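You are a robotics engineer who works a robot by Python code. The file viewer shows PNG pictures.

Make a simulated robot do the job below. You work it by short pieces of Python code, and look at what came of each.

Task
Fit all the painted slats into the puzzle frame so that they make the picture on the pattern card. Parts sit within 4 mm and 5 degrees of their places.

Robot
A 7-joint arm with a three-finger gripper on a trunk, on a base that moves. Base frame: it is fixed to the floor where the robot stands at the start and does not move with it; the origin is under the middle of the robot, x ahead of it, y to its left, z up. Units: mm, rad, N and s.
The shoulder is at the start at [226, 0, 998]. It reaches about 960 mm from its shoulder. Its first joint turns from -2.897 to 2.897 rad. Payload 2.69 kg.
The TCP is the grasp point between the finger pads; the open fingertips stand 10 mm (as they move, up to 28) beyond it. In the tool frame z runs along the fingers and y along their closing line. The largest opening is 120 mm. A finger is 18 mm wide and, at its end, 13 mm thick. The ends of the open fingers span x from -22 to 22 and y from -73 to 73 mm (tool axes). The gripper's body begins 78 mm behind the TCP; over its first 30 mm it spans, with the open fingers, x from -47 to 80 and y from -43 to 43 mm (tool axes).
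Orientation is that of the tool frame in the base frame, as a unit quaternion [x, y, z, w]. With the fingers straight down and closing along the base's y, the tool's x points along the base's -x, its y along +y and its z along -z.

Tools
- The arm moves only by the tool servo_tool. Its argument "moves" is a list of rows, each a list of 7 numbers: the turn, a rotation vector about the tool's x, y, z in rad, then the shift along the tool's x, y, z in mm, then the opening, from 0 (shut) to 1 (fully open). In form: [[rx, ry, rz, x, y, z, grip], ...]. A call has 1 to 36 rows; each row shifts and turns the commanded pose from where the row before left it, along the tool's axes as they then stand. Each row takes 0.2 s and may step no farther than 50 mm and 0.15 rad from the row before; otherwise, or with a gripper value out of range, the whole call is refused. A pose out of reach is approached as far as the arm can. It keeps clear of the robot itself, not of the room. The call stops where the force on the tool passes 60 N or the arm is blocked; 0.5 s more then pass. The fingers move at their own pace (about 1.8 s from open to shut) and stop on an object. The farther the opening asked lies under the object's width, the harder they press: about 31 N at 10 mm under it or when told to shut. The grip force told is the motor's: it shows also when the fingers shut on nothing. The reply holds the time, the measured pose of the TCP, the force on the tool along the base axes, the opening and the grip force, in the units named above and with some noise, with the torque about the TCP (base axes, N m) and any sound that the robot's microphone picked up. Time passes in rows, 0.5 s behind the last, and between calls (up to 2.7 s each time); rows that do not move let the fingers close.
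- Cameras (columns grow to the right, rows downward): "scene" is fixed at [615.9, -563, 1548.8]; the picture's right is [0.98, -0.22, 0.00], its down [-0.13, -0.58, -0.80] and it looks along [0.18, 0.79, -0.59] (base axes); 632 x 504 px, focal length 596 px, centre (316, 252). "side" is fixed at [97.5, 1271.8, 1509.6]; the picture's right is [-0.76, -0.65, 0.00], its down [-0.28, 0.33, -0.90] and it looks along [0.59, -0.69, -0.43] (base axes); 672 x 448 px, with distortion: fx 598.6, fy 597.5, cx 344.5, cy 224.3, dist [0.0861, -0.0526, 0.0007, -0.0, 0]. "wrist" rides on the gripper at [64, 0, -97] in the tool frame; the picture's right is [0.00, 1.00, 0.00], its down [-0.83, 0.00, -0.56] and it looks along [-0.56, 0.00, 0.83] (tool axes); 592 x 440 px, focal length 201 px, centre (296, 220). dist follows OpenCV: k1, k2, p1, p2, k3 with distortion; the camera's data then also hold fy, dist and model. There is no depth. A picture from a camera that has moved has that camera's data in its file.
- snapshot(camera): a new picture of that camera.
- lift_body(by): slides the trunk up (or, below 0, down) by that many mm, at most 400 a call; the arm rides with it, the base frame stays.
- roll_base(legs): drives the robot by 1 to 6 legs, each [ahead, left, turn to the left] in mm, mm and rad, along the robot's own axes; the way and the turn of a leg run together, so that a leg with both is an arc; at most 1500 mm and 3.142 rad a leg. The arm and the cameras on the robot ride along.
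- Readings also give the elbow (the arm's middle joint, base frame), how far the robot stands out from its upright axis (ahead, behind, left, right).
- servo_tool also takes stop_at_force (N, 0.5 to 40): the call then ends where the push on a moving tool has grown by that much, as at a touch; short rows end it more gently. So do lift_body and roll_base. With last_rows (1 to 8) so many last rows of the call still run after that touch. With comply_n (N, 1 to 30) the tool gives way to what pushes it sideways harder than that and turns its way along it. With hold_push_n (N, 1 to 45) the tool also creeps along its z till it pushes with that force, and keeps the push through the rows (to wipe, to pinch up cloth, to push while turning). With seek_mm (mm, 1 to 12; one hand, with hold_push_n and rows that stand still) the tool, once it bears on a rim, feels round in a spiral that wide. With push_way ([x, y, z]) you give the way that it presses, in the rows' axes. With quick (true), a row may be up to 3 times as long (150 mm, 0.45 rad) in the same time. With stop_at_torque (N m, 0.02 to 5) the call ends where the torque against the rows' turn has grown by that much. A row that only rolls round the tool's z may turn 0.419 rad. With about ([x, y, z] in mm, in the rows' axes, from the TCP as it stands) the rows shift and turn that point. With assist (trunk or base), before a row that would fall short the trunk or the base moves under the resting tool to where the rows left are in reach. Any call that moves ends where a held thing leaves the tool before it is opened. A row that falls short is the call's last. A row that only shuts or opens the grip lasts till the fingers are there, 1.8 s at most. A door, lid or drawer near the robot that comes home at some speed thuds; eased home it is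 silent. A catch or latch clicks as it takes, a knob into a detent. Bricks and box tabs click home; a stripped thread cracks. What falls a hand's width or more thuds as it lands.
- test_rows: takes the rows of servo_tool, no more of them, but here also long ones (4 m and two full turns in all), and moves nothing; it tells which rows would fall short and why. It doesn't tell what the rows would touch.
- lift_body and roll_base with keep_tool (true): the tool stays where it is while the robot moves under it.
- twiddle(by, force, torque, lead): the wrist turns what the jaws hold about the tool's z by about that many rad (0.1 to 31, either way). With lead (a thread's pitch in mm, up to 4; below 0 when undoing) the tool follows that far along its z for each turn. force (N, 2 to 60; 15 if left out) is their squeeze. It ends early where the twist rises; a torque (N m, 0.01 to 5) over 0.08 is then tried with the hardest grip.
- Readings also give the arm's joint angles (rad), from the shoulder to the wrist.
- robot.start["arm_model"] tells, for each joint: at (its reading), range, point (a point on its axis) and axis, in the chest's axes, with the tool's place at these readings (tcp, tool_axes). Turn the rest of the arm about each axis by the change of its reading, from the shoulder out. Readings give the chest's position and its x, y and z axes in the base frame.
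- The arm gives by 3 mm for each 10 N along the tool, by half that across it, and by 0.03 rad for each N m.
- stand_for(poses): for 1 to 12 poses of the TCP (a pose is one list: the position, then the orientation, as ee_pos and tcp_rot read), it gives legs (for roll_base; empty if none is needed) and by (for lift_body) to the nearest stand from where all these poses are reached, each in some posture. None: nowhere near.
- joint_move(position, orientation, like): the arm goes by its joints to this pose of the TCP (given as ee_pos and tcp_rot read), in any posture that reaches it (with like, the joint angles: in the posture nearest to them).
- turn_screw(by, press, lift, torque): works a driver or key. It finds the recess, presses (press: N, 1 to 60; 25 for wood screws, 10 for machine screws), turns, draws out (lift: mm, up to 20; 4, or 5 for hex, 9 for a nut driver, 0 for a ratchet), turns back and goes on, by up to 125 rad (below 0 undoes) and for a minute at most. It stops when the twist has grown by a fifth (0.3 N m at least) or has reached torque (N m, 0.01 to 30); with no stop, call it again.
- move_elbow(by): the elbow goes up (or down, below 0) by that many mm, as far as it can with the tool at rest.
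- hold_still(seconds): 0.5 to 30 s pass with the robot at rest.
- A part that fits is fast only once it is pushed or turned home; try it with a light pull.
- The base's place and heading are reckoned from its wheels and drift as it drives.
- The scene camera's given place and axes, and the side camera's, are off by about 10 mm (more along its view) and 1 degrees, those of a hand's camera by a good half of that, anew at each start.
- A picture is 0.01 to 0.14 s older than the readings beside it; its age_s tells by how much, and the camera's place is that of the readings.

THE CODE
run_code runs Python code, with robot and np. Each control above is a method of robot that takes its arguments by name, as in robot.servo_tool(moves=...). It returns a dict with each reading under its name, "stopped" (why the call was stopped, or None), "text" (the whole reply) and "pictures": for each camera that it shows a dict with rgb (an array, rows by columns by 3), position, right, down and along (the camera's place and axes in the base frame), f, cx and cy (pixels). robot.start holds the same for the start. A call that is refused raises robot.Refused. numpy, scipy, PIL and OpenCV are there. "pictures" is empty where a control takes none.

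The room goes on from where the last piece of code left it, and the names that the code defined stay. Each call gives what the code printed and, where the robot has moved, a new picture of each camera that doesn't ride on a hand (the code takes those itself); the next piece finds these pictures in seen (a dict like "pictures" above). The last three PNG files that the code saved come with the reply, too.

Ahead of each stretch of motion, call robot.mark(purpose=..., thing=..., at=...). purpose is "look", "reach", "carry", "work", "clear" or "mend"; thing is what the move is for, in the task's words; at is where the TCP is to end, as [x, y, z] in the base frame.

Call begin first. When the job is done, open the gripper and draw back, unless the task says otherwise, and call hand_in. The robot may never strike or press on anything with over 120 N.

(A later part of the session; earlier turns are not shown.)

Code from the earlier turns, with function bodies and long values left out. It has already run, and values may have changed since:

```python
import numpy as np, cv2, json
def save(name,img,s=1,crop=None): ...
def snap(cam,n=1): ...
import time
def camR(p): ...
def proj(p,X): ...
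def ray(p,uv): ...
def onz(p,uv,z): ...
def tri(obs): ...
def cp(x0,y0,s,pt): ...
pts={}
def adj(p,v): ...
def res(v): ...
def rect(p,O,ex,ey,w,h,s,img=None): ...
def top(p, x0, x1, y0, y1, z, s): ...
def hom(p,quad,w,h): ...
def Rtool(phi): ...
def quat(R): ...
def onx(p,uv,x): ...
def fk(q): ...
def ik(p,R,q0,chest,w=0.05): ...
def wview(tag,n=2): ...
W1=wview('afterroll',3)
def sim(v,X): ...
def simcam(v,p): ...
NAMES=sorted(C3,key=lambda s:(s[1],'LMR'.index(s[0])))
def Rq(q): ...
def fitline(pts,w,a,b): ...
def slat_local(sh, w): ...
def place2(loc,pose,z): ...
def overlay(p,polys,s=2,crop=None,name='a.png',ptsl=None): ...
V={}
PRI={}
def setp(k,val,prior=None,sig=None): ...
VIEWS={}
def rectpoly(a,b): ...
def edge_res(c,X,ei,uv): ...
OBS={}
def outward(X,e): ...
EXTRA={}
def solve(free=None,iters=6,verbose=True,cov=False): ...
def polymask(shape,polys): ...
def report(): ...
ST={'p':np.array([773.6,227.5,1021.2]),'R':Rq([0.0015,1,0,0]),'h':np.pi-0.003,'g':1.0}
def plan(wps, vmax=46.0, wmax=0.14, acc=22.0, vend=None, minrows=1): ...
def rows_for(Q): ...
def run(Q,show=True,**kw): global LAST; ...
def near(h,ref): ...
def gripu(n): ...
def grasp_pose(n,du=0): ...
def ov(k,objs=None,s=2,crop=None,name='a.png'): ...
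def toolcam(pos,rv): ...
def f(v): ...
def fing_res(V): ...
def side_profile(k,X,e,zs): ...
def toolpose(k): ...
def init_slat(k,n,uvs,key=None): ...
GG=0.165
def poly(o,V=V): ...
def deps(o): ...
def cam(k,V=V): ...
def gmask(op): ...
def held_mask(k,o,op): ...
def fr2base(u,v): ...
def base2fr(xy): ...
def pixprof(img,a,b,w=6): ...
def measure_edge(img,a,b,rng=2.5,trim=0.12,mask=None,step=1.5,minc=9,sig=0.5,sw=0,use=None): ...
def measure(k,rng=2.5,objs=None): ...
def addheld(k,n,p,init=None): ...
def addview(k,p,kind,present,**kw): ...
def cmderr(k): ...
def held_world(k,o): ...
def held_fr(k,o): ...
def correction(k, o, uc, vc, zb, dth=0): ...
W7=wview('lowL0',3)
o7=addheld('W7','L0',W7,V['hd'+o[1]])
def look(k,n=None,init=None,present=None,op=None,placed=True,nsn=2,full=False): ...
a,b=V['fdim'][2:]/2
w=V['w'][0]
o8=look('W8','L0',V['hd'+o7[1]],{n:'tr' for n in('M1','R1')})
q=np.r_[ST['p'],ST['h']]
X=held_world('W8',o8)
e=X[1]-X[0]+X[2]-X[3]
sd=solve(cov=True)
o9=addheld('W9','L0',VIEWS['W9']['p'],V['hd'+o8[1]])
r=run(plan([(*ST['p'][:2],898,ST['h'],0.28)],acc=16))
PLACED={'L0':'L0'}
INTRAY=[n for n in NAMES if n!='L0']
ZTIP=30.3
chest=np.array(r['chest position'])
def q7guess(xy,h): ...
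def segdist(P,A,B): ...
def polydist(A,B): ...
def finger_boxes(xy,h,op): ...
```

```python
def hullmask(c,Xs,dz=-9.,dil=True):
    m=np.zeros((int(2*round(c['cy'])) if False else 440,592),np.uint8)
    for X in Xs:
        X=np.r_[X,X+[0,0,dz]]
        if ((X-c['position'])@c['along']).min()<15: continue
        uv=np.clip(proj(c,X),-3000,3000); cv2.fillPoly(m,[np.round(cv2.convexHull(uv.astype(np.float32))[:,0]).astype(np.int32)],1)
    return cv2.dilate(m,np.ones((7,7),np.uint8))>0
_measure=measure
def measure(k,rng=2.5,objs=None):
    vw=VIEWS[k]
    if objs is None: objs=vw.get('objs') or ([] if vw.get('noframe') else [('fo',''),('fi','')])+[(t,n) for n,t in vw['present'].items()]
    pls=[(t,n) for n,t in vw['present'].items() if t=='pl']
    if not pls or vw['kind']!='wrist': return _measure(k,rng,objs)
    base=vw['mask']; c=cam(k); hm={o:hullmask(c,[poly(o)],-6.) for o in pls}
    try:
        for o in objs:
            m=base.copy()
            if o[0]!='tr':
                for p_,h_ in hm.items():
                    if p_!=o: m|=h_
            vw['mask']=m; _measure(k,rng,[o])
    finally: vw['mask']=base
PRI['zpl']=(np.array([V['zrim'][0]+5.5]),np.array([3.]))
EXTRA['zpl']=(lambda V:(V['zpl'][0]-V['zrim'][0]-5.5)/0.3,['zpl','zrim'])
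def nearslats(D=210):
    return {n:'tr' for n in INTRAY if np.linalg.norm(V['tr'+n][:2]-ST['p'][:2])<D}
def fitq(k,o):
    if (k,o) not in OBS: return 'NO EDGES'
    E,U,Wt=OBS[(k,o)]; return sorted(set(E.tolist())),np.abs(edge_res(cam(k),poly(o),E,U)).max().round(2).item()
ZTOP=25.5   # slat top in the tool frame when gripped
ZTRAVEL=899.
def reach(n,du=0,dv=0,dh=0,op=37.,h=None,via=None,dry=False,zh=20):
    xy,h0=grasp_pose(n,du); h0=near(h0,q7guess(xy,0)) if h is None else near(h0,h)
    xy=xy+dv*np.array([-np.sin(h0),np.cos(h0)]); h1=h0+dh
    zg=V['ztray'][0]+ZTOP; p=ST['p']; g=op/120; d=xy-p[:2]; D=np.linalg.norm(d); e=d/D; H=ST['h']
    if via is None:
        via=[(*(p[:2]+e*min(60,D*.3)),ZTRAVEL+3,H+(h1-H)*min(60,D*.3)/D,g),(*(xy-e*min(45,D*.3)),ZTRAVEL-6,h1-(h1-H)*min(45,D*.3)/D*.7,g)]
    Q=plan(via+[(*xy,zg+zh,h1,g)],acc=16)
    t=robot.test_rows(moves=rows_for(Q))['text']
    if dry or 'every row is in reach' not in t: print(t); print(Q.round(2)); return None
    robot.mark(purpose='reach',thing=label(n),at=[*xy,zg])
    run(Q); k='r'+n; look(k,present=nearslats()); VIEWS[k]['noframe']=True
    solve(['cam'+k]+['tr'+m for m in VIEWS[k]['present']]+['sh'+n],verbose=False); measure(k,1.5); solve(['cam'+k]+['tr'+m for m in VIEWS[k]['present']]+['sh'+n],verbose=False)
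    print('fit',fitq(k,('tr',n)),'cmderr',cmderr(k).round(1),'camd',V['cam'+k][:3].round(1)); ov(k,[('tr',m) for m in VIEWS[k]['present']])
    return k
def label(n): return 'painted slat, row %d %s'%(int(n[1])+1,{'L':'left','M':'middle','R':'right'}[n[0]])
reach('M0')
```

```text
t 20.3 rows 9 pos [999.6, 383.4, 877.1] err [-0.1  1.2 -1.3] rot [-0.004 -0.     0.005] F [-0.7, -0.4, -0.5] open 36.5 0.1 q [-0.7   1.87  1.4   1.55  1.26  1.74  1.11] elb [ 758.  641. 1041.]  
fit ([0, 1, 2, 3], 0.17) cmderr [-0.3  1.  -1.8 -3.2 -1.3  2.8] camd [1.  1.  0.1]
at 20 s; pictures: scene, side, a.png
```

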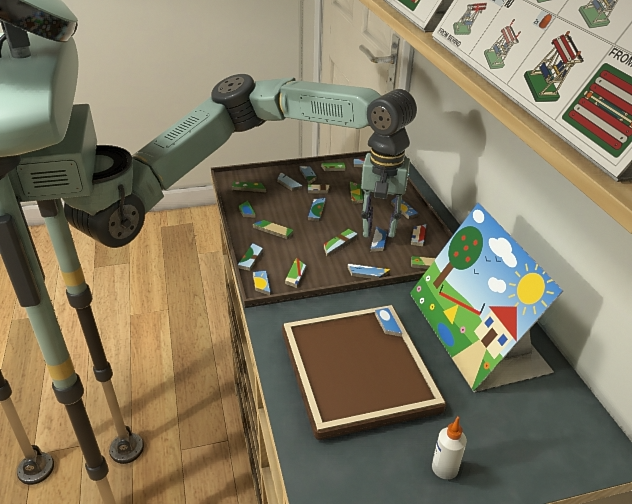

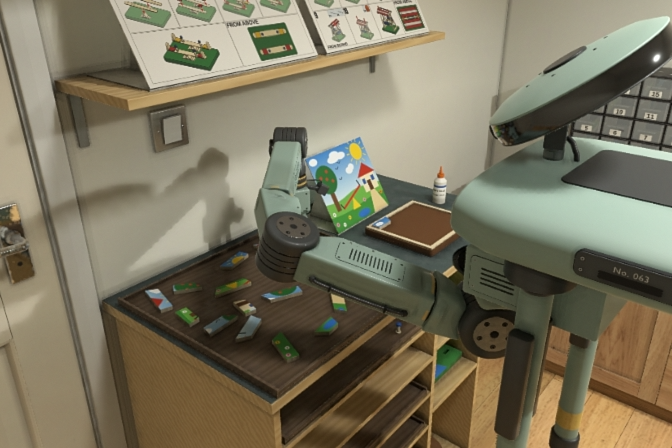

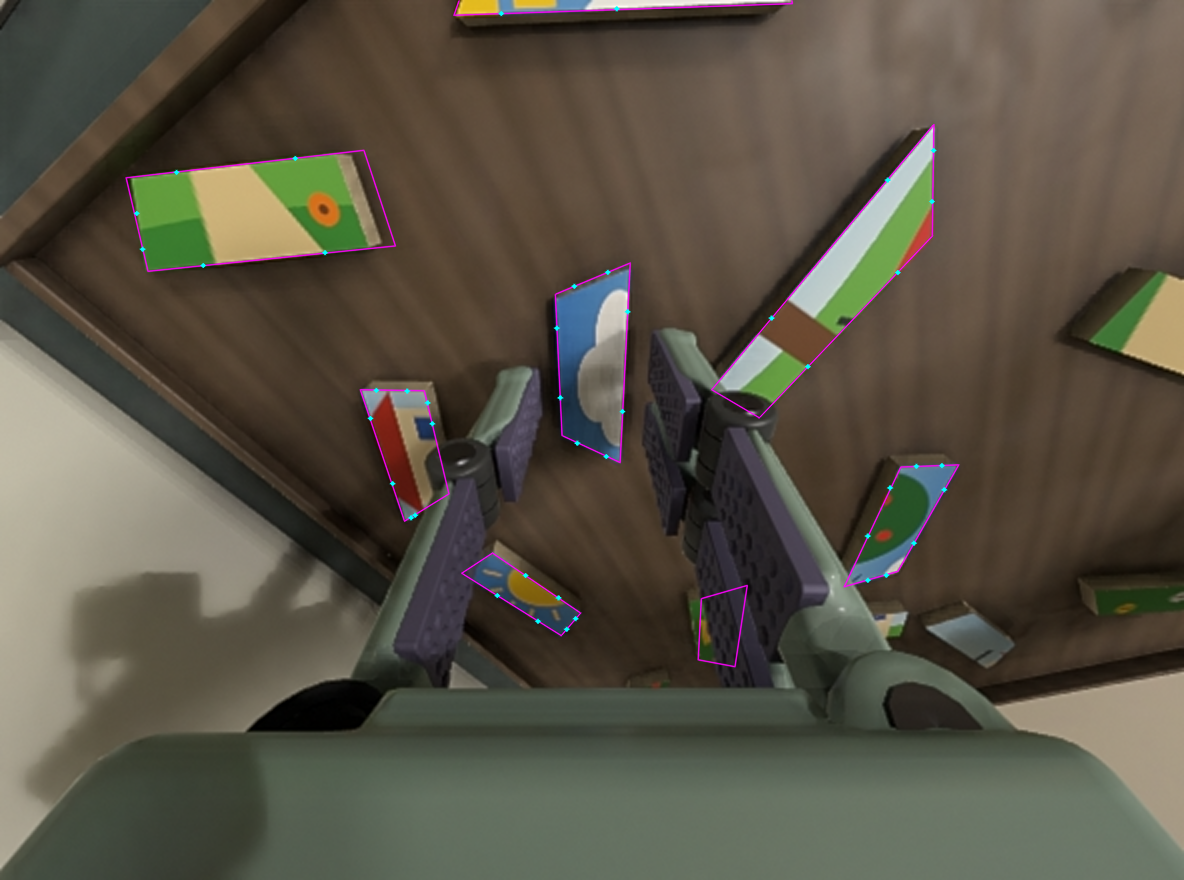

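```python
X=onz(cam('rM0'),np.array([(131,178),(338,155),(368,247),(149,270)])/2,V['ztray'][0])[:,:2]
e=X[1]-X[0]+X[2]-X[3]; e/=np.linalg.norm(e); u=(X-X.mean(0))@e; print(u,V['shR5'])
setp('shR5',u,sig=3); setp('trR5',[*X.mean(0),np.arctan2(e[1],e[0])],sig=[5,5,.1])
for k in VIEWS: OBS.pop((k,('tr','R5')),None)
for k in('S0','D0'): VIEWS[k]['present'].pop('R5',None)
setp('rowlen',200.3,sig=3)
for r_ in range(7):
    ks=['sh%s%d'%(a,r_) for a in'LMR']
    EXTRA['row%d'%r_]=(lambda V,ks=ks:(sum(V[k][1]-V[k][0]+V[k][2]-V[k][3] for k in ks)/2-V['rowlen'][0])/0.2,ks+['rowlen'])
for k in('S0','D0','W1','W2'): VIEWS[k]['wt']=0.5
def remeasure(rng=1.5,ks=None):
    for k in ks or VIEWS:
        measure(k,rng)
        if 'wt' in VIEWS[k]:
            for key in OBS:
                if key[0]==k: E,U,Wt=OBS[key]; OBS[key]=(E,U,Wt*VIEWS[k]['wt'])
t=time.time()
for rng in(2.5,1.5):
    remeasure(rng); sd=solve(cov=True)
print(time.time()-t); report(); print(V['rowlen'],cmderr('rM0').round(1))
ov('rM0',[('tr','M0')],6,(240,110,360,250))
```

```text
[-28.32117456  35.08085373  34.09143961 -40.85111878] [-33.40391133  39.27303443  39.27320853 -45.1422423 ]
n 986 med|r| 0.097 p90 0.362
n 990 med|r| 0.095 p90 0.321
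9.009947776794434
w [24.8913] [0.0342]
ztray [832.9951] [0.4354]
zrim [843.6939] [0.4342]
fr [857.0823  59.3892  -1.5442] [0.3701 0.3912 0.0012]
fdim [220.5823 195.6272 201.2286 176.287 ] [0.3355 0.282  0.3192 0.2571]
mount [-8.255e-01  3.490e-02 -3.216e-01 -6.000e-04 -2.800e-03  5.600e-03] [0.1423 0.1413 0.404  0.0005 0.0008 0.001 ]
0 [(64.7, 50.6), (56.1, 80.0), (79.1, 69.2)] 199.9
1 [(72.0, 83.9), (82.7, 53.3), (45.6, 63.0)] 200.3
2 [(40.1, 59.3), (77.9, 50.4), (82.2, 90.5)] 200.2
3 [(73.7, 65.9), (55.4, 81.2), (71.2, 53.2)] 200.3
4 [(94.9, 76.8), (60.3, 72.1), (45.0, 51.3)] 200.2
5 [(50.6, 56.8), (87.0, 66.9), (62.6, 76.5)] 200.2
6 [(65.9, 81.3), (59.1, 31.9), (75.1, 86.9)] 200.1
[200.1744413] [-0.4  0.8 -1.5 -4.3 -1.6  2.5]
at 20 s; pictures: a.png
```

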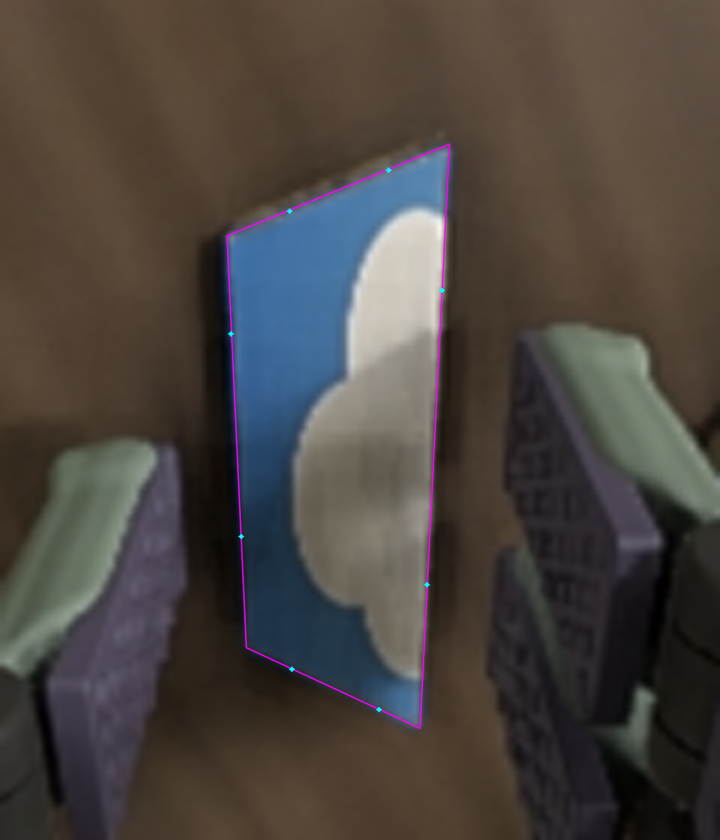

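```python
HELD=None
def grasp(n,du=0,dv=0,dh=0,ztop=None,op=None,zerr=None,k=None):
    global HELD
    k=k or 'r'+n; ce=cmderr(k); xy,h=grasp_pose(n,du); h=near(h,ST['h']); xy=xy+dv*np.array([-np.sin(h),np.cos(h)])
    ztop=ztop or ZTOP
    q=np.r_[xy-ce[:2],V['ztray'][0]+ztop-(ce[2] if zerr is None else zerr),h+dh-ce[5]/1000]; g=ST['g'] if op is None else op/120
    Q=list(plan([(*q[:2],q[2]+8,q[3],g),(*q,g)],acc=8))+[(*q,min(g,0.25)),(*q,GG),(*q,GG)]
    robot.mark(purpose='reach',thing=label(n),at=[*q[:3]])
    r=run(Q); INTRAY.remove(n); k='g'+n
    o=look(k,n,[-gripu(n)-du,0,ztop,0,0,0],nearslats()); VIEWS[k]['noframe']=True; HELD=(n,o)
    print('held',V['hd'+o[1]].round(3),fitq(k+'h',o),'cmderr',cmderr(k).round(1),'ztop by tray',(toolpose(k)[0][2]-V['ztray'][0]).round(2),'torque',r['torque'])
    ov(k+'h',[o],6,(220,70,390,260))
grasp('M0')
```

```text
t 22.2 rows 6 pos [999.1, 381.6, 859.3] err [-1.3 -0.2 -0.7] rot [-0.002 -0.004 -0.004] F [-0.2, 0.2, 0.6] open 24.5 13.1 q [-0.7   1.85  1.42  1.57  1.28  1.71  1.11] elb [ 757.  644. 1030.]  
held [-1.3540e+00 -2.3100e-01  2.6013e+01  0.0000e+00 -4.0000e-03 -1.0000e-03] ([0, 1, 2, 3], 0.06) cmderr [-0.9  0.9 -1.3 -3.3 -1.5 -3.4] ztop by tray 25.78 torque [0.0, 0.01, 0.02]
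at 22 s; pictures: scene, side, a.png
```

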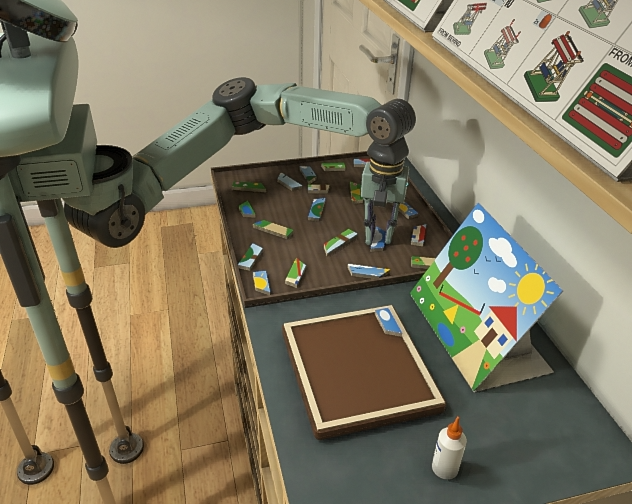

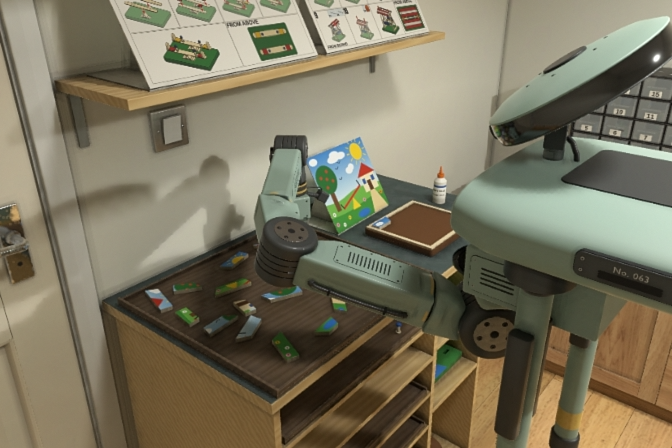

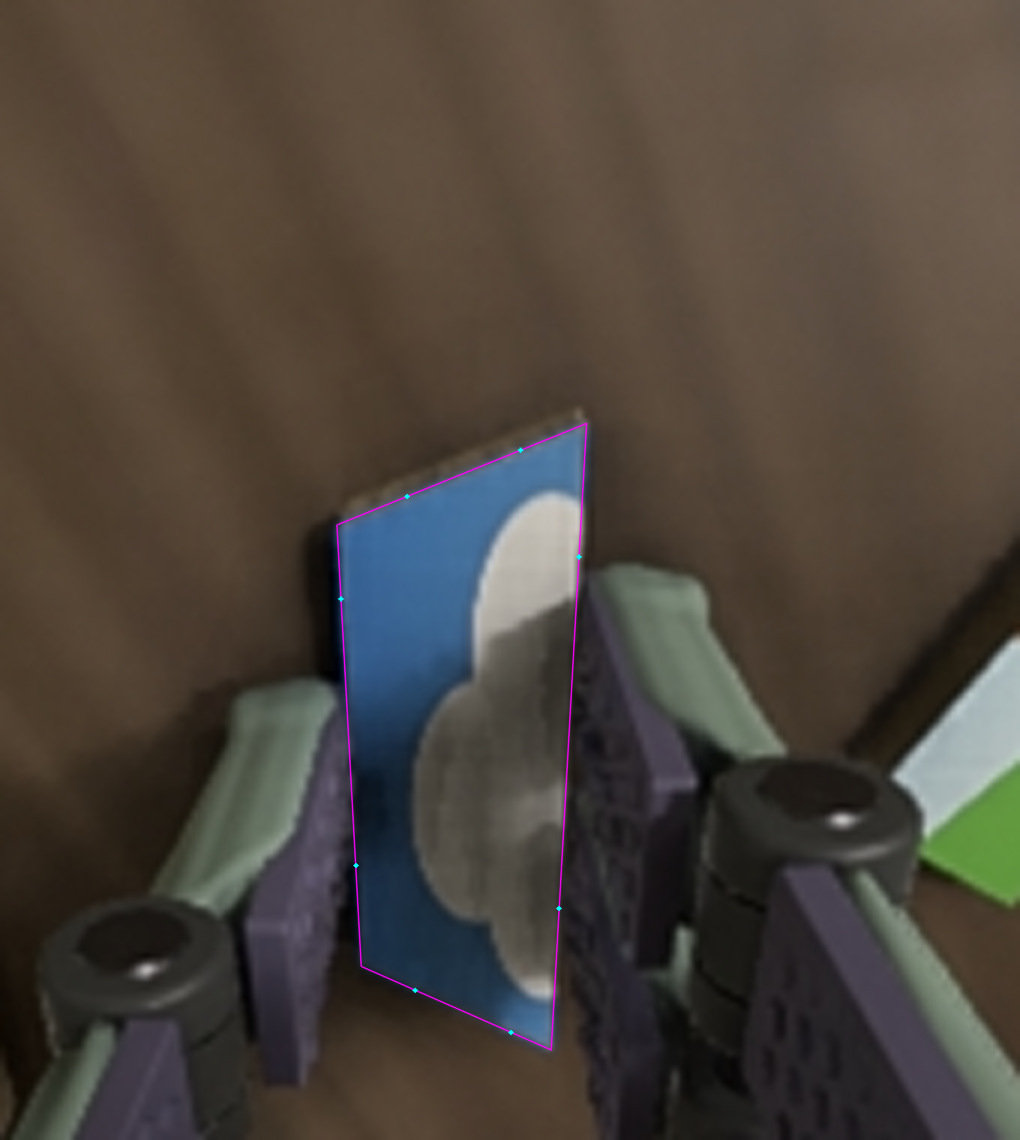

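```python
def plfr(n): return base2fr(poly(('pl',PLACED[n])))
def target(n):
    a,b=V['fdim'][2:]/2; w=V['w'][0]; r_=int(n[1]); sh=V['sh'+n]
    vc=b-w*(r_+.5)-VOFF.get(r_,0)
    if n[0]=='L': return -a-sh[0],vc,0.
    m={'M':'L','R':'M'}[n[0]]+n[1]; P=plfr(m); s=(sh[3]-sh[0])/w
    mid=(P[1]+P[2])/2
    return mid[0]+s*(mid[1]-vc)-(sh[0]+sh[3])/2,vc,s
VOFF={}
CE=np.array([-0.3,1.2,0.2,0,0,0.])   # usual error of the arm over the frame
def cmd_for(o,uc,vc,zb,ce=None):
    ce=CE if ce is None else ce
    v=V['hd'+o[1]]; h=near(V['fr'][2],4.74)+v[5]; R=Rtool(h)
    tgt=np.r_[fr2base(uc,vc),V['zrim'][0]-3.5+9+zb]
    return np.r_[tgt-R@v[:3]-ce[:3],h]
def plview(k,names=None):
    out={}
    for n in PLACED:
        key=n+k; setp('pl'+key,V['pl'+PLACED[n]],sig=[.5,.5,.008]); out[key]='pl'
    return out
def lookframe(k,n=None,init=None,update=True):
    pres=plview(k); pres.update({m:'tr' for m in nearslats(260)})
    W=wview(k,2); op=LAST['opening']; o=None
    if n: o=addheld(k,n,W,init); mask=held_mask(k,o,op)
    else: mask=gmask(op)
    addview(k,W,'wrist',pres,mask=mask); pk=['pl'+m for m,t in pres.items() if t=='pl']
    measure(k,4,[('fo','')]); solve(['cam'+k],verbose=False)
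    for rng in(2.5,1.5):
        measure(k,rng); solve(['cam'+k]+pk,verbose=False)
    if update:
        for m in PLACED: PLACED[m]=m+k
    return o
def zrelease(n,o):
    ztop=V['hd'+o[1]][2]
    return max(1.2,4.3-(ztop+9-ZTIP)) if n[1]=='0' else 9.8-(ztop+9-ZTIP)
def showgaps(k,o,n):
    H=held_fr(k,o); a,b=V['fdim'][2:]/2; uc,vc,s=target(n); w=V['w'][0]
    print('held corners',H.round(2).tolist()); c=H.mean(0)
    print('off target du %.2f dv %.2f zb %.2f yaw %.4f'%(c[0]-uc,c[1]-vc,c[2],np.arctan2(*(H[1]-H[0]+H[2]-H[3])[1::-1])),'tips over floor %.2f'%(toolpose(k)[0][2]-ZTIP-V['zrim'][0]+3.5),'right rim gap %.2f'%(a-H[:,0].max()),'bottom gap %.2f'%(H[:,1].min()+b),'cmderr',cmderr(k).round(1),'hd',V['hd'+o[1]].round(3),fitq(k+'h',o))
def ovf(k,o=None,name='a.png',s=3,crop=(130,0,470,300)):
    vw=VIEWS[k]; objs=[('fo',''),('fi','')]+[(t,n) for n,t in vw['present'].items() if t=='pl']
    P=[q for x in objs if (k,x) in OBS for q in OBS[(k,x)][1]]
    if o: P+=list(OBS[(k+'h',o)][1])
    overlay(cam(k)|{'rgb':np.clip(vw['p']['rgb']*1.25,0,255)},[],s,crop,name,P)
def carry(zb=None,off=None,via=None,dry=False):
    global HELD
    n,o=HELD; uc,vc,s=target(n); zb=zb or zrelease(n,o)
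    du,dv=off or (3*s+3.5*np.hypot(1,s),-3.)
    q=cmd_for(o,uc+du,vc+dv,zb); p=ST['p']; H=ST['h']; d=q[:2]-p[:2]; D=np.linalg.norm(d); e=d/D; h=q[3]
    if via is None: via=[(*(p[:2]+e*min(50,D*.3)),ZTRAVEL-2,H+(h-H)*min(50,D*.3)/D*.7,GG),(*(q[:2]-e*min(50,D*.3)),ZTRAVEL+3,h-(h-H)*min(50,D*.3)/D*.6,GG)]
    Q=list(plan([(p[0],p[1],p[2]+14,H,GG)]+via+[(*q[:2],890.5,h,GG)],acc=16))
    dz=890.5-q[2]; Q+=[(*q[:2],q[2]+dz*f,h,GG) for f in((.68,.32,.08,0) if dz>13 else (.6,.2,0))]
    t=robot.test_rows(moves=rows_for(Q))['text']
    if dry or 'every row is in reach' not in t or len(Q)>36: print(t); print(np.round(Q,2)); return None
    robot.mark(purpose='carry',thing=label(n),at=[*cmd_for(o,uc,vc,zb)[:3]])
    run(Q); k='c'+n; o=lookframe(k,n,V['hd'+o[1]]); HELD=(n,o); showgaps(k,o,n); ovf(k,o); return k
carry()
```

```text
Traceback (most recent call last):
  File "code33", line 58, in <module>
    carry()
    ~~~~~^^
  File "code33", line 54, in carry
    t=robot.test_rows(moves=rows_for(Q))['text']
                            ~~~~~~~~^^^
  File "code14", line 21, in rows_for
    R2=Rtool(q[3]); rows.append([*Rot.from_matrix(R.T@R2).as_rotvec(),*(R.T@(q[:3]-p)),float(np.clip(q[4],0,1))]); p=q[:3]; R=R2
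                                                                             ~~~~~^~
TypeError: unsupported operand type(s) for -: 'tuple' and 'tuple'
at 22 s; pictures: none, as the robot has not moved
```

```python
_rows_for=rows_for
def rows_for(Q): return _rows_for(np.array(Q,float))
carry()
```

```text
t 25.6 rows 15 pos [929.1, 67.3, 876.1] err [-0.6  2.2 -0.1] rot [-0.001  0.004 -0.003] F [-0.6, -0.2, -0.2] open 24.5 13.1 q [0.04 1.95 1.58 1.25 1.21 1.68 0.24] elb [ 802.  404. 1058.]  
held corners [[-33.28, 84.3, 0.08], [22.85, 84.13, -0.22], [32.61, 59.21, -0.2], [-47.37, 59.46, 0.22]]
off target du 4.70 dv -3.92 zb -0.03 yaw -0.0031 tips over floor 4.86 right rim gap 68.00 bottom gap 147.35 cmderr [-1.1  1.1 -0.9 -1.6  4.8 -3.2] hd [-1.4520e+00 -2.0000e-01  2.6187e+01  2.0000e-03 -7.0000e-03 -1.0000e-03] ([0, 1, 2, 3], 0.05)
at 26 s; pictures: scene, side, a.png
```

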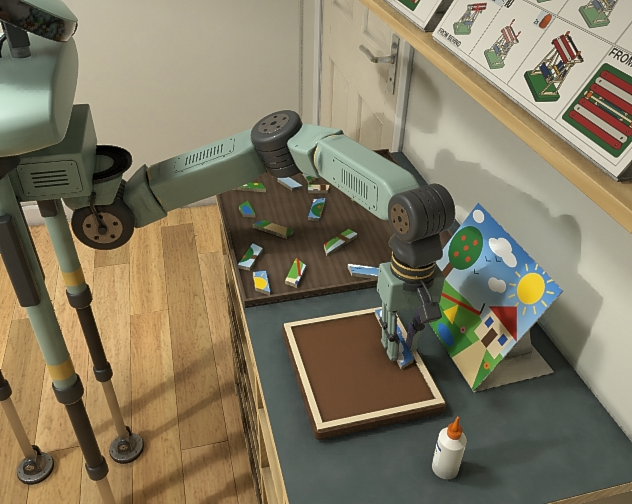

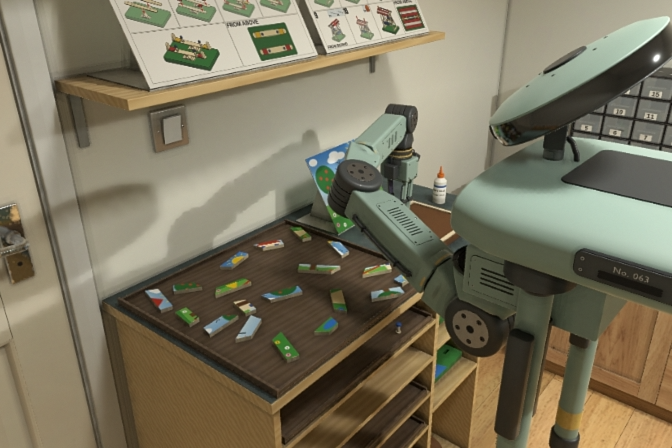

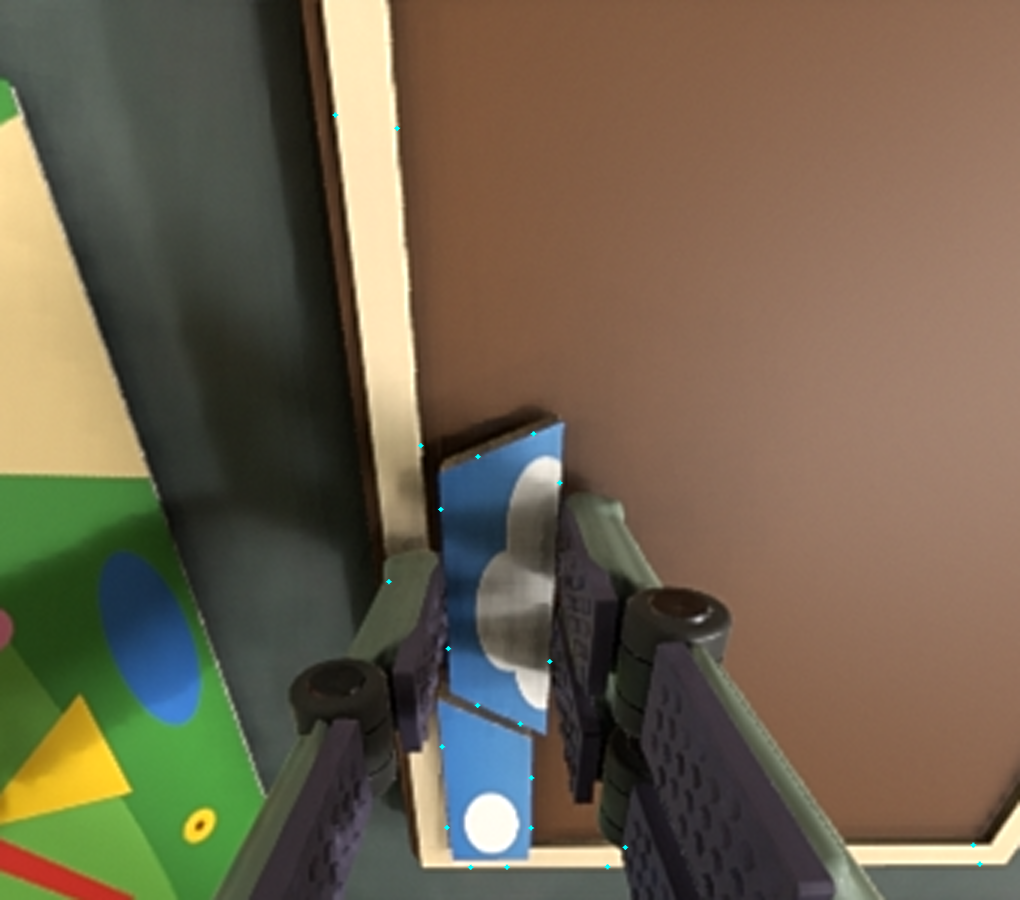

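```python
def dropview(k):
    for kk in(k,k+'h'):
        VIEWS.pop(kk,None)
        for key in [x for x in OBS if x[0]==kk]: OBS.pop(key)
    for key in [x for x in V if x.endswith(k) or x=='cam'+k+'h']: V.pop(key); PRI.pop(key,None)
def lookframe(k,n=None,init=None,update=True,W=None,fresh=None):
    pres=plview(k); pres.update({m:'tr' for m in nearslats(260)})
    if fresh: PRI['pl'+fresh+k]=(V['pl'+fresh+k].copy(),np.array([1.5,1.5,.03]))
    W=W or wview(k,2); op=LAST['opening']; o=None
    if n: o=addheld(k,n,W,init); mask=held_mask(k,o,op)
    else: mask=gmask(op)
    addview(k,W,'wrist',pres,mask=mask); pk=['pl'+m for m,t in pres.items() if t=='pl']
    ut=base2fr(ST['p'])[0]; sk={}
    for m,t in pres.items():
        if t!='pl': continue
        s=[]; nm=m[:2]; r_=int(nm[1])
        if nm[0]=='L' and ut>-50: s+=[3]
        if nm[0]!='L': s+=[3]
        if r_>0: s+=[0]
        if nm[0]!='R' and {'L':'M','M':'R'}[nm[0]]+nm[1] in PLACED: s+=[1]
        sk[('pl',m)]=s
    VIEWS[k]['skip']=sk
    measure(k,4,[('fo','')]); solve(['cam'+k],verbose=False)
    measure(k,2,[('fo',''),('fi','')]); solve(['cam'+k],verbose=False)
    for rng in(1.8,1.3):
        measure(k,rng)
        if fresh and rng>1.5: measure(k,3,[('pl',fresh+k)])
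        solve(['cam'+k]+pk,verbose=False)
    if update:
        for m in PLACED: PLACED[m]=m+k
    return o
Wc=VIEWS['cM0']['p']; ini=V['hdM0cM0'].copy(); PLACED['L0']='L0'; dropview('cM0')
print(plfr('L0').round(2))
o=lookframe('cM0','M0',ini,W=Wc); HELD=('M0',o); print(plfr('L0').round(2)); showgaps('cM0',o,'M0'); ovf('cM0',o)
```

```text
[[-100.56   87.81]
 [ -35.88   87.7 ]
 [ -49.95   62.83]
 [-100.59   62.92]]
[[-100.51   87.82]
 [ -35.84   87.48]
 [ -50.     62.67]
 [-100.64   62.93]]
held corners [[-33.44, 84.25, 0.13], [22.7, 84.1, -0.15], [32.47, 59.18, -0.14], [-47.52, 59.4, 0.27]]
off target du 2.09 dv -3.96 zb 0.03 yaw -0.0027 tips over floor 4.92 right rim gap 68.15 bottom gap 147.33 cmderr [-1.1  1.3 -0.8 -1.9  4.2 -2.9] hd [-1.4550e+00 -2.0000e-01  2.6192e+01  2.0000e-03 -7.0000e-03 -1.0000e-03] ([0, 1, 2, 3], 0.05)
at 26 s; pictures: a.png
```

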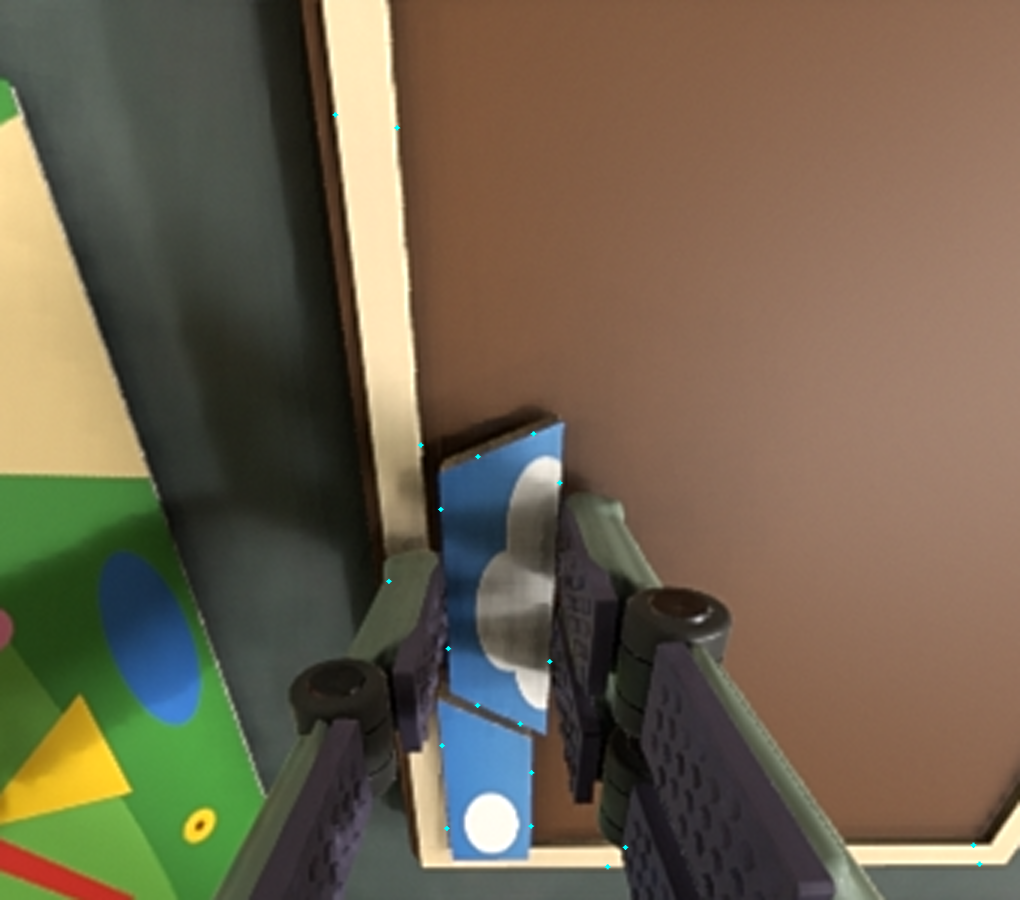

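```python
def slide(ou=0.3,ov_=0.4,zb=None,k=None,tag='s',dth=0,stop=6,uv=None):
    global HELD
    n,o=HELD; k=k or o[1][2:]; uc,vc,s=target(n); zb=zb or zrelease(n,o)
    if uv: uc,vc=uv
    q=correction(k,o,uc-ou,vc+ov_,zb,dth); q0=np.r_[ST['p'],ST['h']]; d=q-q0; print('move',d.round(3))
    Q=([q0+d*[.65,.65,1,1],q] if np.linalg.norm(d[:2])>1.5 else [q])+[q,q]
    r=run([(*x,GG) for x in Q],stop_at_force=stop); print('meanF',r.get('mean force'),'torque',r['torque'])
    k=tag+n; o=lookframe(k,n,V['hd'+o[1]]); HELD=(n,o); showgaps(k,o,n); ovf(k,o); return k
slide(zb=0.7)
```

```text
move [4.303e+00 2.507e+00 6.720e-01 3.000e-03]
t 26.6 rows 4 pos [934.6, 68.6, 877.3] err [0.6 1.  0.4] rot [-0.001  0.004 -0.006] F [0.7, -0.1, -0.4] open 24.5 13.3 q [0.04 1.95 1.58 1.24 1.21 1.68 0.26] elb [ 806.  400. 1057.]  
meanF [-0.4, 0.18, -0.02] torque [-0.01, 0.03, 0.01]
held corners [[-35.94, 88.53, 0.55], [20.2, 88.43, 0.6], [29.99, 63.51, 0.7], [-50.0, 63.67, 0.63]]
off target du -0.05 dv 0.34 zb 0.62 yaw -0.0019 tips over floor 5.96 right rim gap 70.63 bottom gap 151.66 cmderr [-1.2  1.3 -0.4 -2.3  3.7 -5.4] hd [-1.5070e+00 -1.5900e-01  2.6637e+01  0.0000e+00 -1.0000e-03 -2.0000e-03] ([0, 1, 2], 0.02)
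at 27 s; pictures: scene, side, a.png
```

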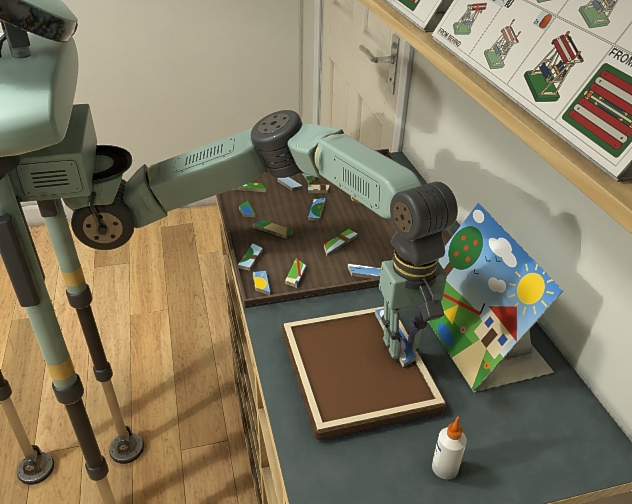

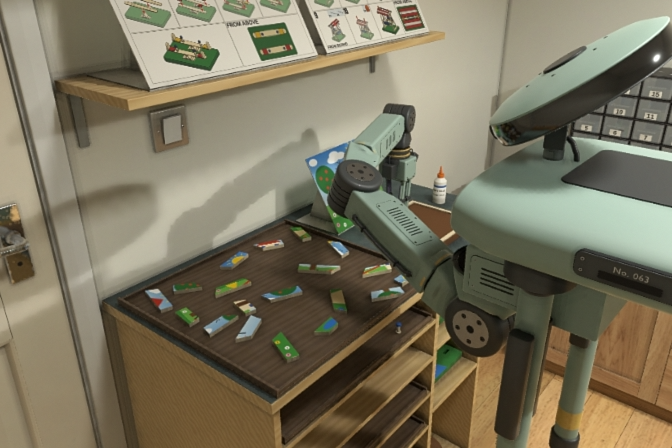

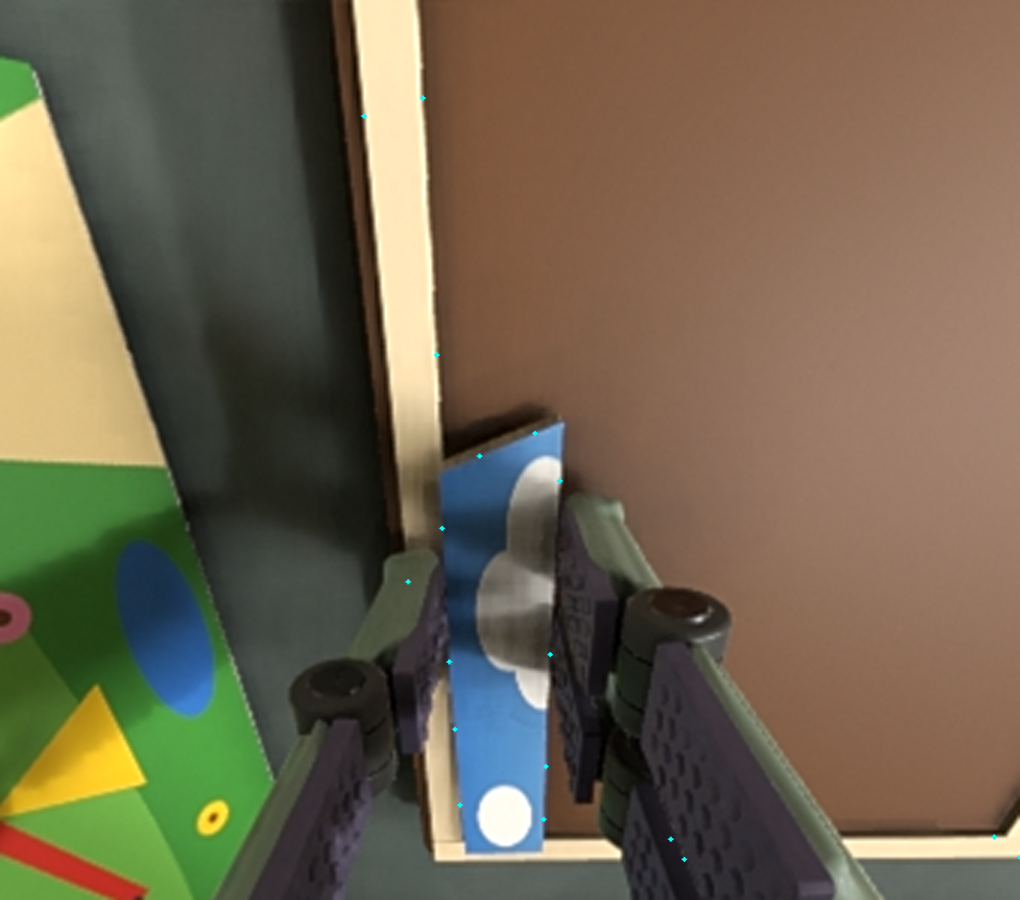

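```python
def release(op=31.,zup=897.,wait=1):
    global HELD
    n,o=HELD; k=o[1][2:]; X=held_world(k,o); e=X[1]-X[0]+X[2]-X[3]; q=np.r_[ST['p'],ST['h']]; g=op/120
    robot.mark(purpose='clear',thing=label(n),at=[*q[:2],zup])
    Q=[(*q,g)]*(1+wait)+list(plan([(*q[:2],zup,q[3],g)],acc=14)); Q=np.array(Q); Q[:,4]=g
    run(Q); HELD=None
    setp('pl'+n,[*X.mean(0)[:2],np.arctan2(e[1],e[0])],sig=[1.5,1.5,.03]); PLACED[n]=n
    k='d'+n; lookframe(k,fresh=n)
    print('placed',plfr(n).round(2).tolist(),fitq(k,('pl',PLACED[n])),'half',(V['fdim'][2:]/2).round(2)); ovf(k,None,'b.png')
def gsolve(re=False):
    global sd
    t=time.time()
    if re: remeasure(1.5)
    sd=solve(iters=3,cov=True); print('w %.3f rowlen %.2f'%(V['w'][0],V['rowlen'][0]),'fdim',V['fdim'].round(2),'fr',V['fr'].round(4),'zrim %.2f ztray %.2f zpl %.2f'%(V['zrim'][0],V['ztray'][0],V['zpl'][0]),'t %.1f'%(time.time()-t))
release(); gsolve()
```

```text
t 28.2 rows 5 pos [936.3, 69.9, 897.4] err [2.3 2.3 0.4] rot [-0.003  0.003 -0.003] F [0.3, -1.6, 0.0] open 31.1 0.1 q [0.04 1.97 1.57 1.2  1.19 1.72 0.27] elb [ 801.  397. 1068.]  
placed [[-35.76, 88.1], [20.37, 87.91], [30.12, 62.98], [-49.86, 63.25]] ([0, 1, 2], 0.15) half [100.61  88.14]
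n 1122 med|r| 0.096 p90 0.31
w 24.901 rowlen 200.26 fdim [220.69 195.61 201.3  176.25] fr [857.2433  59.22    -1.5438] zrim 843.73 ztray 832.90 zpl 848.86 t 1.6
at 28 s; pictures: scene, side, b.png
```

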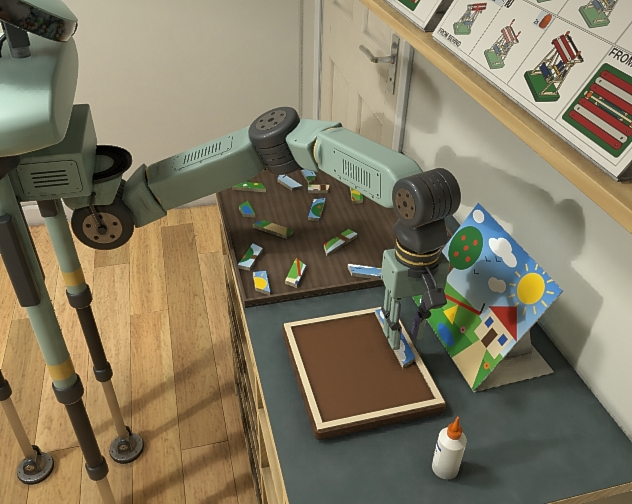

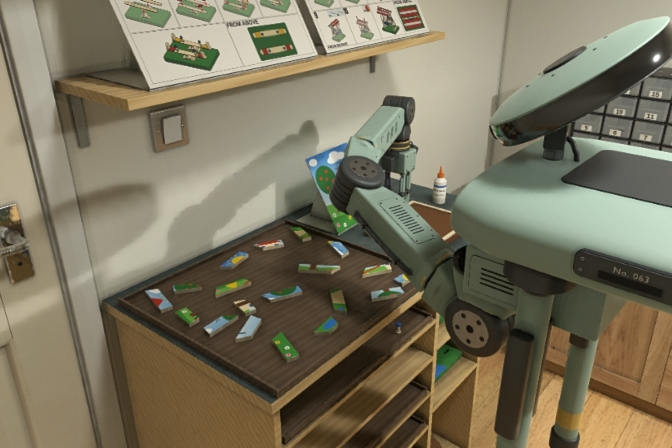

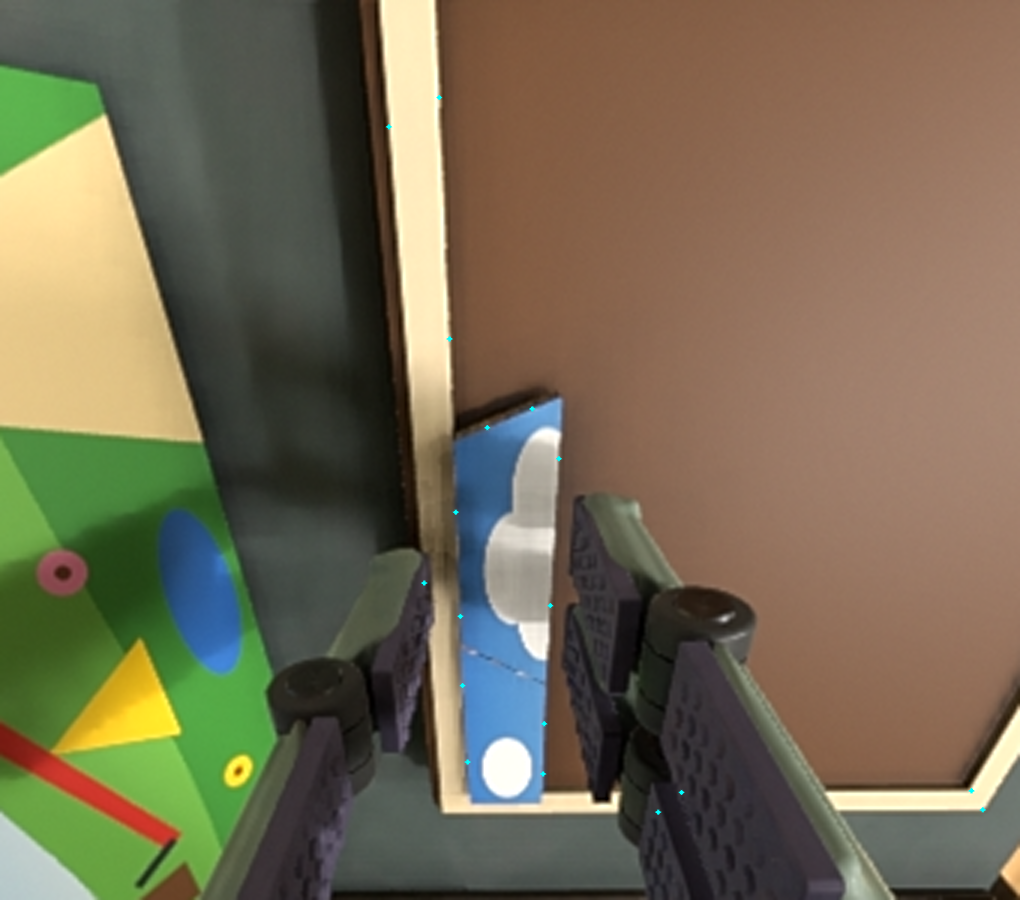

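```python
# card corners in the present frame
cc=cam('S0'); dd=cam('D0')
CARD=np.array([tri([(cc,pts[n][0]),(dd,pts[n][1])])[0] for n in('cBL','cBR','cTR','cTL')]); print(CARD.round())
GLUE=tri([(cc,pts['glue'][0]),(dd,pts['glue'][1])])[0]; print(GLUE.round())
def box(x0,x1,y,z0,z1): return np.array([(a,b,c) for a in np.linspace(x0,x1,5) for b in np.linspace(-y,y,5) for c in np.linspace(z0,z1,6)])
GP=np.r_[box(-23,23,34,-10,30),box(-26,26,46,-78,-10),box(-47,47,43,-150,-78),box(47,95,36,-135,-80),[(52*np.cos(a),52*np.sin(a),z) for a in np.linspace(0,6.28,16) for z in(-150,-180,-220)]]
def cardgap(q):
    P=GP@Rtool(q[3]).T+q[:3]; O=CARD[0]; ex=CARD[1]-O; ey=CARD[3]-O; d=P-O
    c=O+np.clip(d@ex/(ex@ex),0,1)[:,None]*ex+np.clip(d@ey/(ey@ey),0,1)[:,None]*ey
    g=GLUE+np.c_[np.zeros((len(P),2)),np.minimum(P[:,2]-GLUE[2],0)]
    return min(np.linalg.norm(P-c,axis=1).min(),(np.linalg.norm(P-g,axis=1)-np.where(P[:,2]<GLUE[2]-20,20,8)).min())
def route(p,H,xy,h,z0,z1,g,xmax=950):
    # via points between two ends; keeps left of the card
    P=[np.array(p[:2]),np.array(xy[:2])]
    t=(245-P[0][1])/(P[1][1]-P[0][1])
    if 0<t<1 and P[0][0]+t*(P[1][0]-P[0][0])>xmax: P.insert(1,np.array([xmax,245.]))
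    s=np.r_[0,np.cumsum([np.linalg.norm(b-a) for a,b in zip(P,P[1:])])]; D=s[-1]; m=min(50,D*.28)
    ss=sorted([m,D-m]+[x for x in s[1:-1] if m+15<x<D-m-15]); P=np.array(P); out=[]
    for x in ss:
        out.append((np.interp(x,s,P[:,0]),np.interp(x,s,P[:,1]),z0+(z1-z0)*(x-m)/(D-2*m),H+(h-H)*x/D,g))
    return out
_run=run
def run(Q,show=True,mingap=12,**kw):
    Q=np.array(Q,float); gp=min(cardgap(q) for q in Q)
    if gp<mingap: raise RuntimeError('too near the card or glue: %.1f'%gp)
    if gp<30: print('card gap',round(gp,1))
    return _run(Q,show,**kw)
_reach,_carry=reach,carry
def reach(n,du=0,dv=0,dh=0,op=37.,h=None,via=None,**kw):
    xy,h0=grasp_pose(n,du); h0=near(h0,q7guess(xy,0)) if h is None else near(h0,h)
    via=via or route(ST['p'],ST['h'],xy,h0+dh,ZTRAVEL+3,ZTRAVEL-7,op/120)
    return _reach(n,du,dv,dh,op,h0,via,**kw)
def carry(zb=None,off=None,via=None,**kw):
    n,o=HELD; uc,vc,s=target(n); q=cmd_for(o,uc,vc,5)
    via=via or route(ST['p'],ST['h'],q[:2],q[3],ZTRAVEL-4,ZTRAVEL+2,GG)
    return _carry(zb,off,via,**kw)
CE[:3]=[-0.9,1.2,-0.6]
reach('R0')
```

```text
[[1007.  216.  824.]
 [1022.  -22.  823.]
 [1125.  -18. 1006.]
 [1112.  225. 1005.]]
[ 924. -135.  931.]
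t 31.3 rows 13 pos [1093.5, 487.3, 876.4] err [-0.4 -0.3 -2. ] rot [-0.002  0.001 -0.002] F [-0.2, 0.1, -0.4] open 36.0 0.1 q [-0.64  1.88  1.52  1.1   1.32  1.75  0.82] elb [ 768.  626. 1038.]  
fit ([0, 1, 2, 3], 0.1) cmderr [-0.5  0.2 -2.  -1.3  2.6 -1.1] camd [1.1 0.1 0.5]
at 31 s; pictures: scene, side, a.png
```

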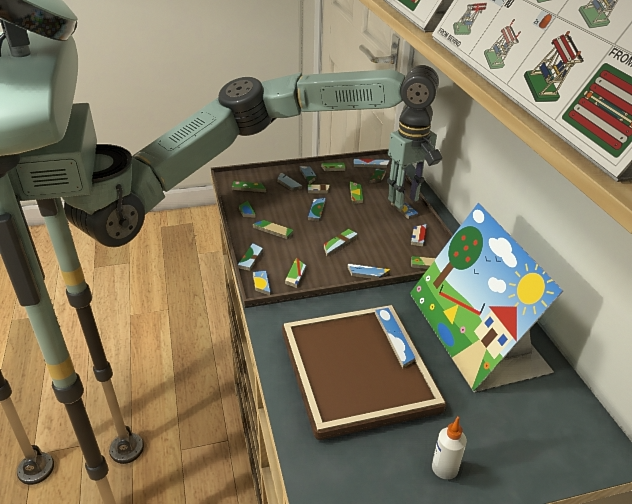

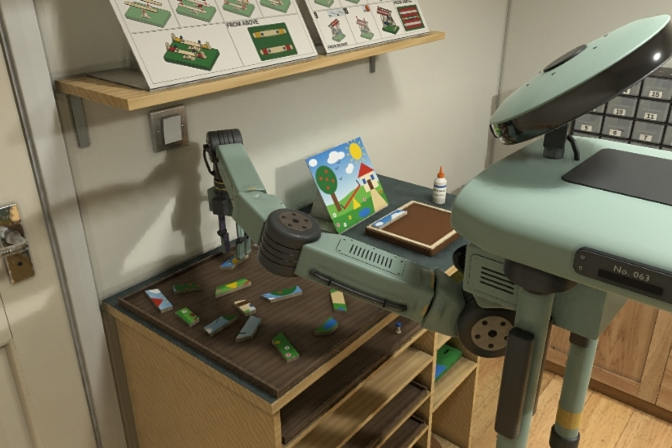

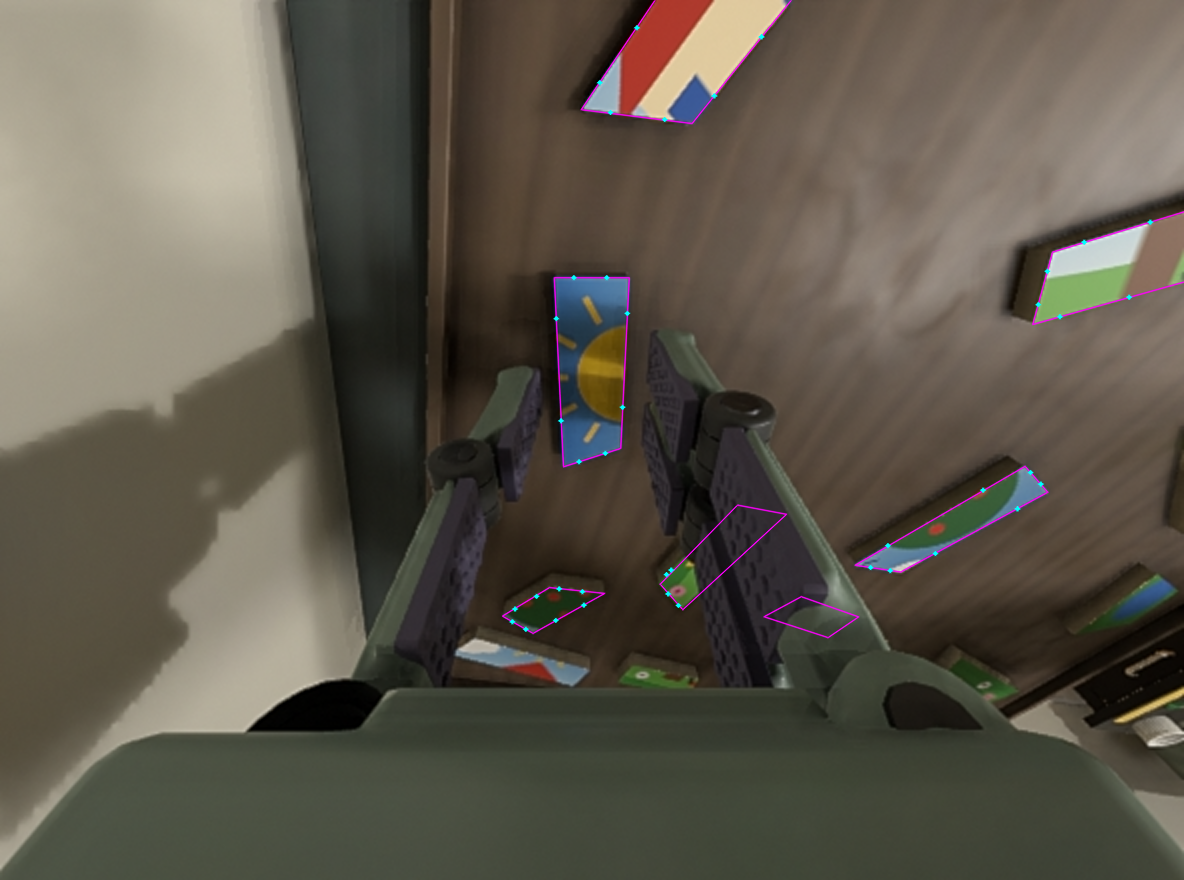

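```python
grasp('R0')
```

```text
t 33.4 rows 6 pos [1093.6, 488.2, 858.5] err [-0.9  0.7 -1.9] rot [ 0.002 -0.001  0.   ] F [-0.1, -0.6, 0.6] open 24.7 12.2 q [-0.65  1.85  1.53  1.13  1.33  1.72  0.8 ] elb [ 768.  630. 1030.]  
held [-1.7070e+00 -1.8600e-01  2.5638e+01  2.0000e-03 -0.0000e+00 -0.0000e+00] ([0, 1, 2, 3], 0.07) cmderr [-0.3  1.3 -1.9 -0.1  0.8  0.7] ztop by tray 25.62 torque [0.01, -0.01, 0.01]
at 33 s; pictures: scene, side, a.png
```

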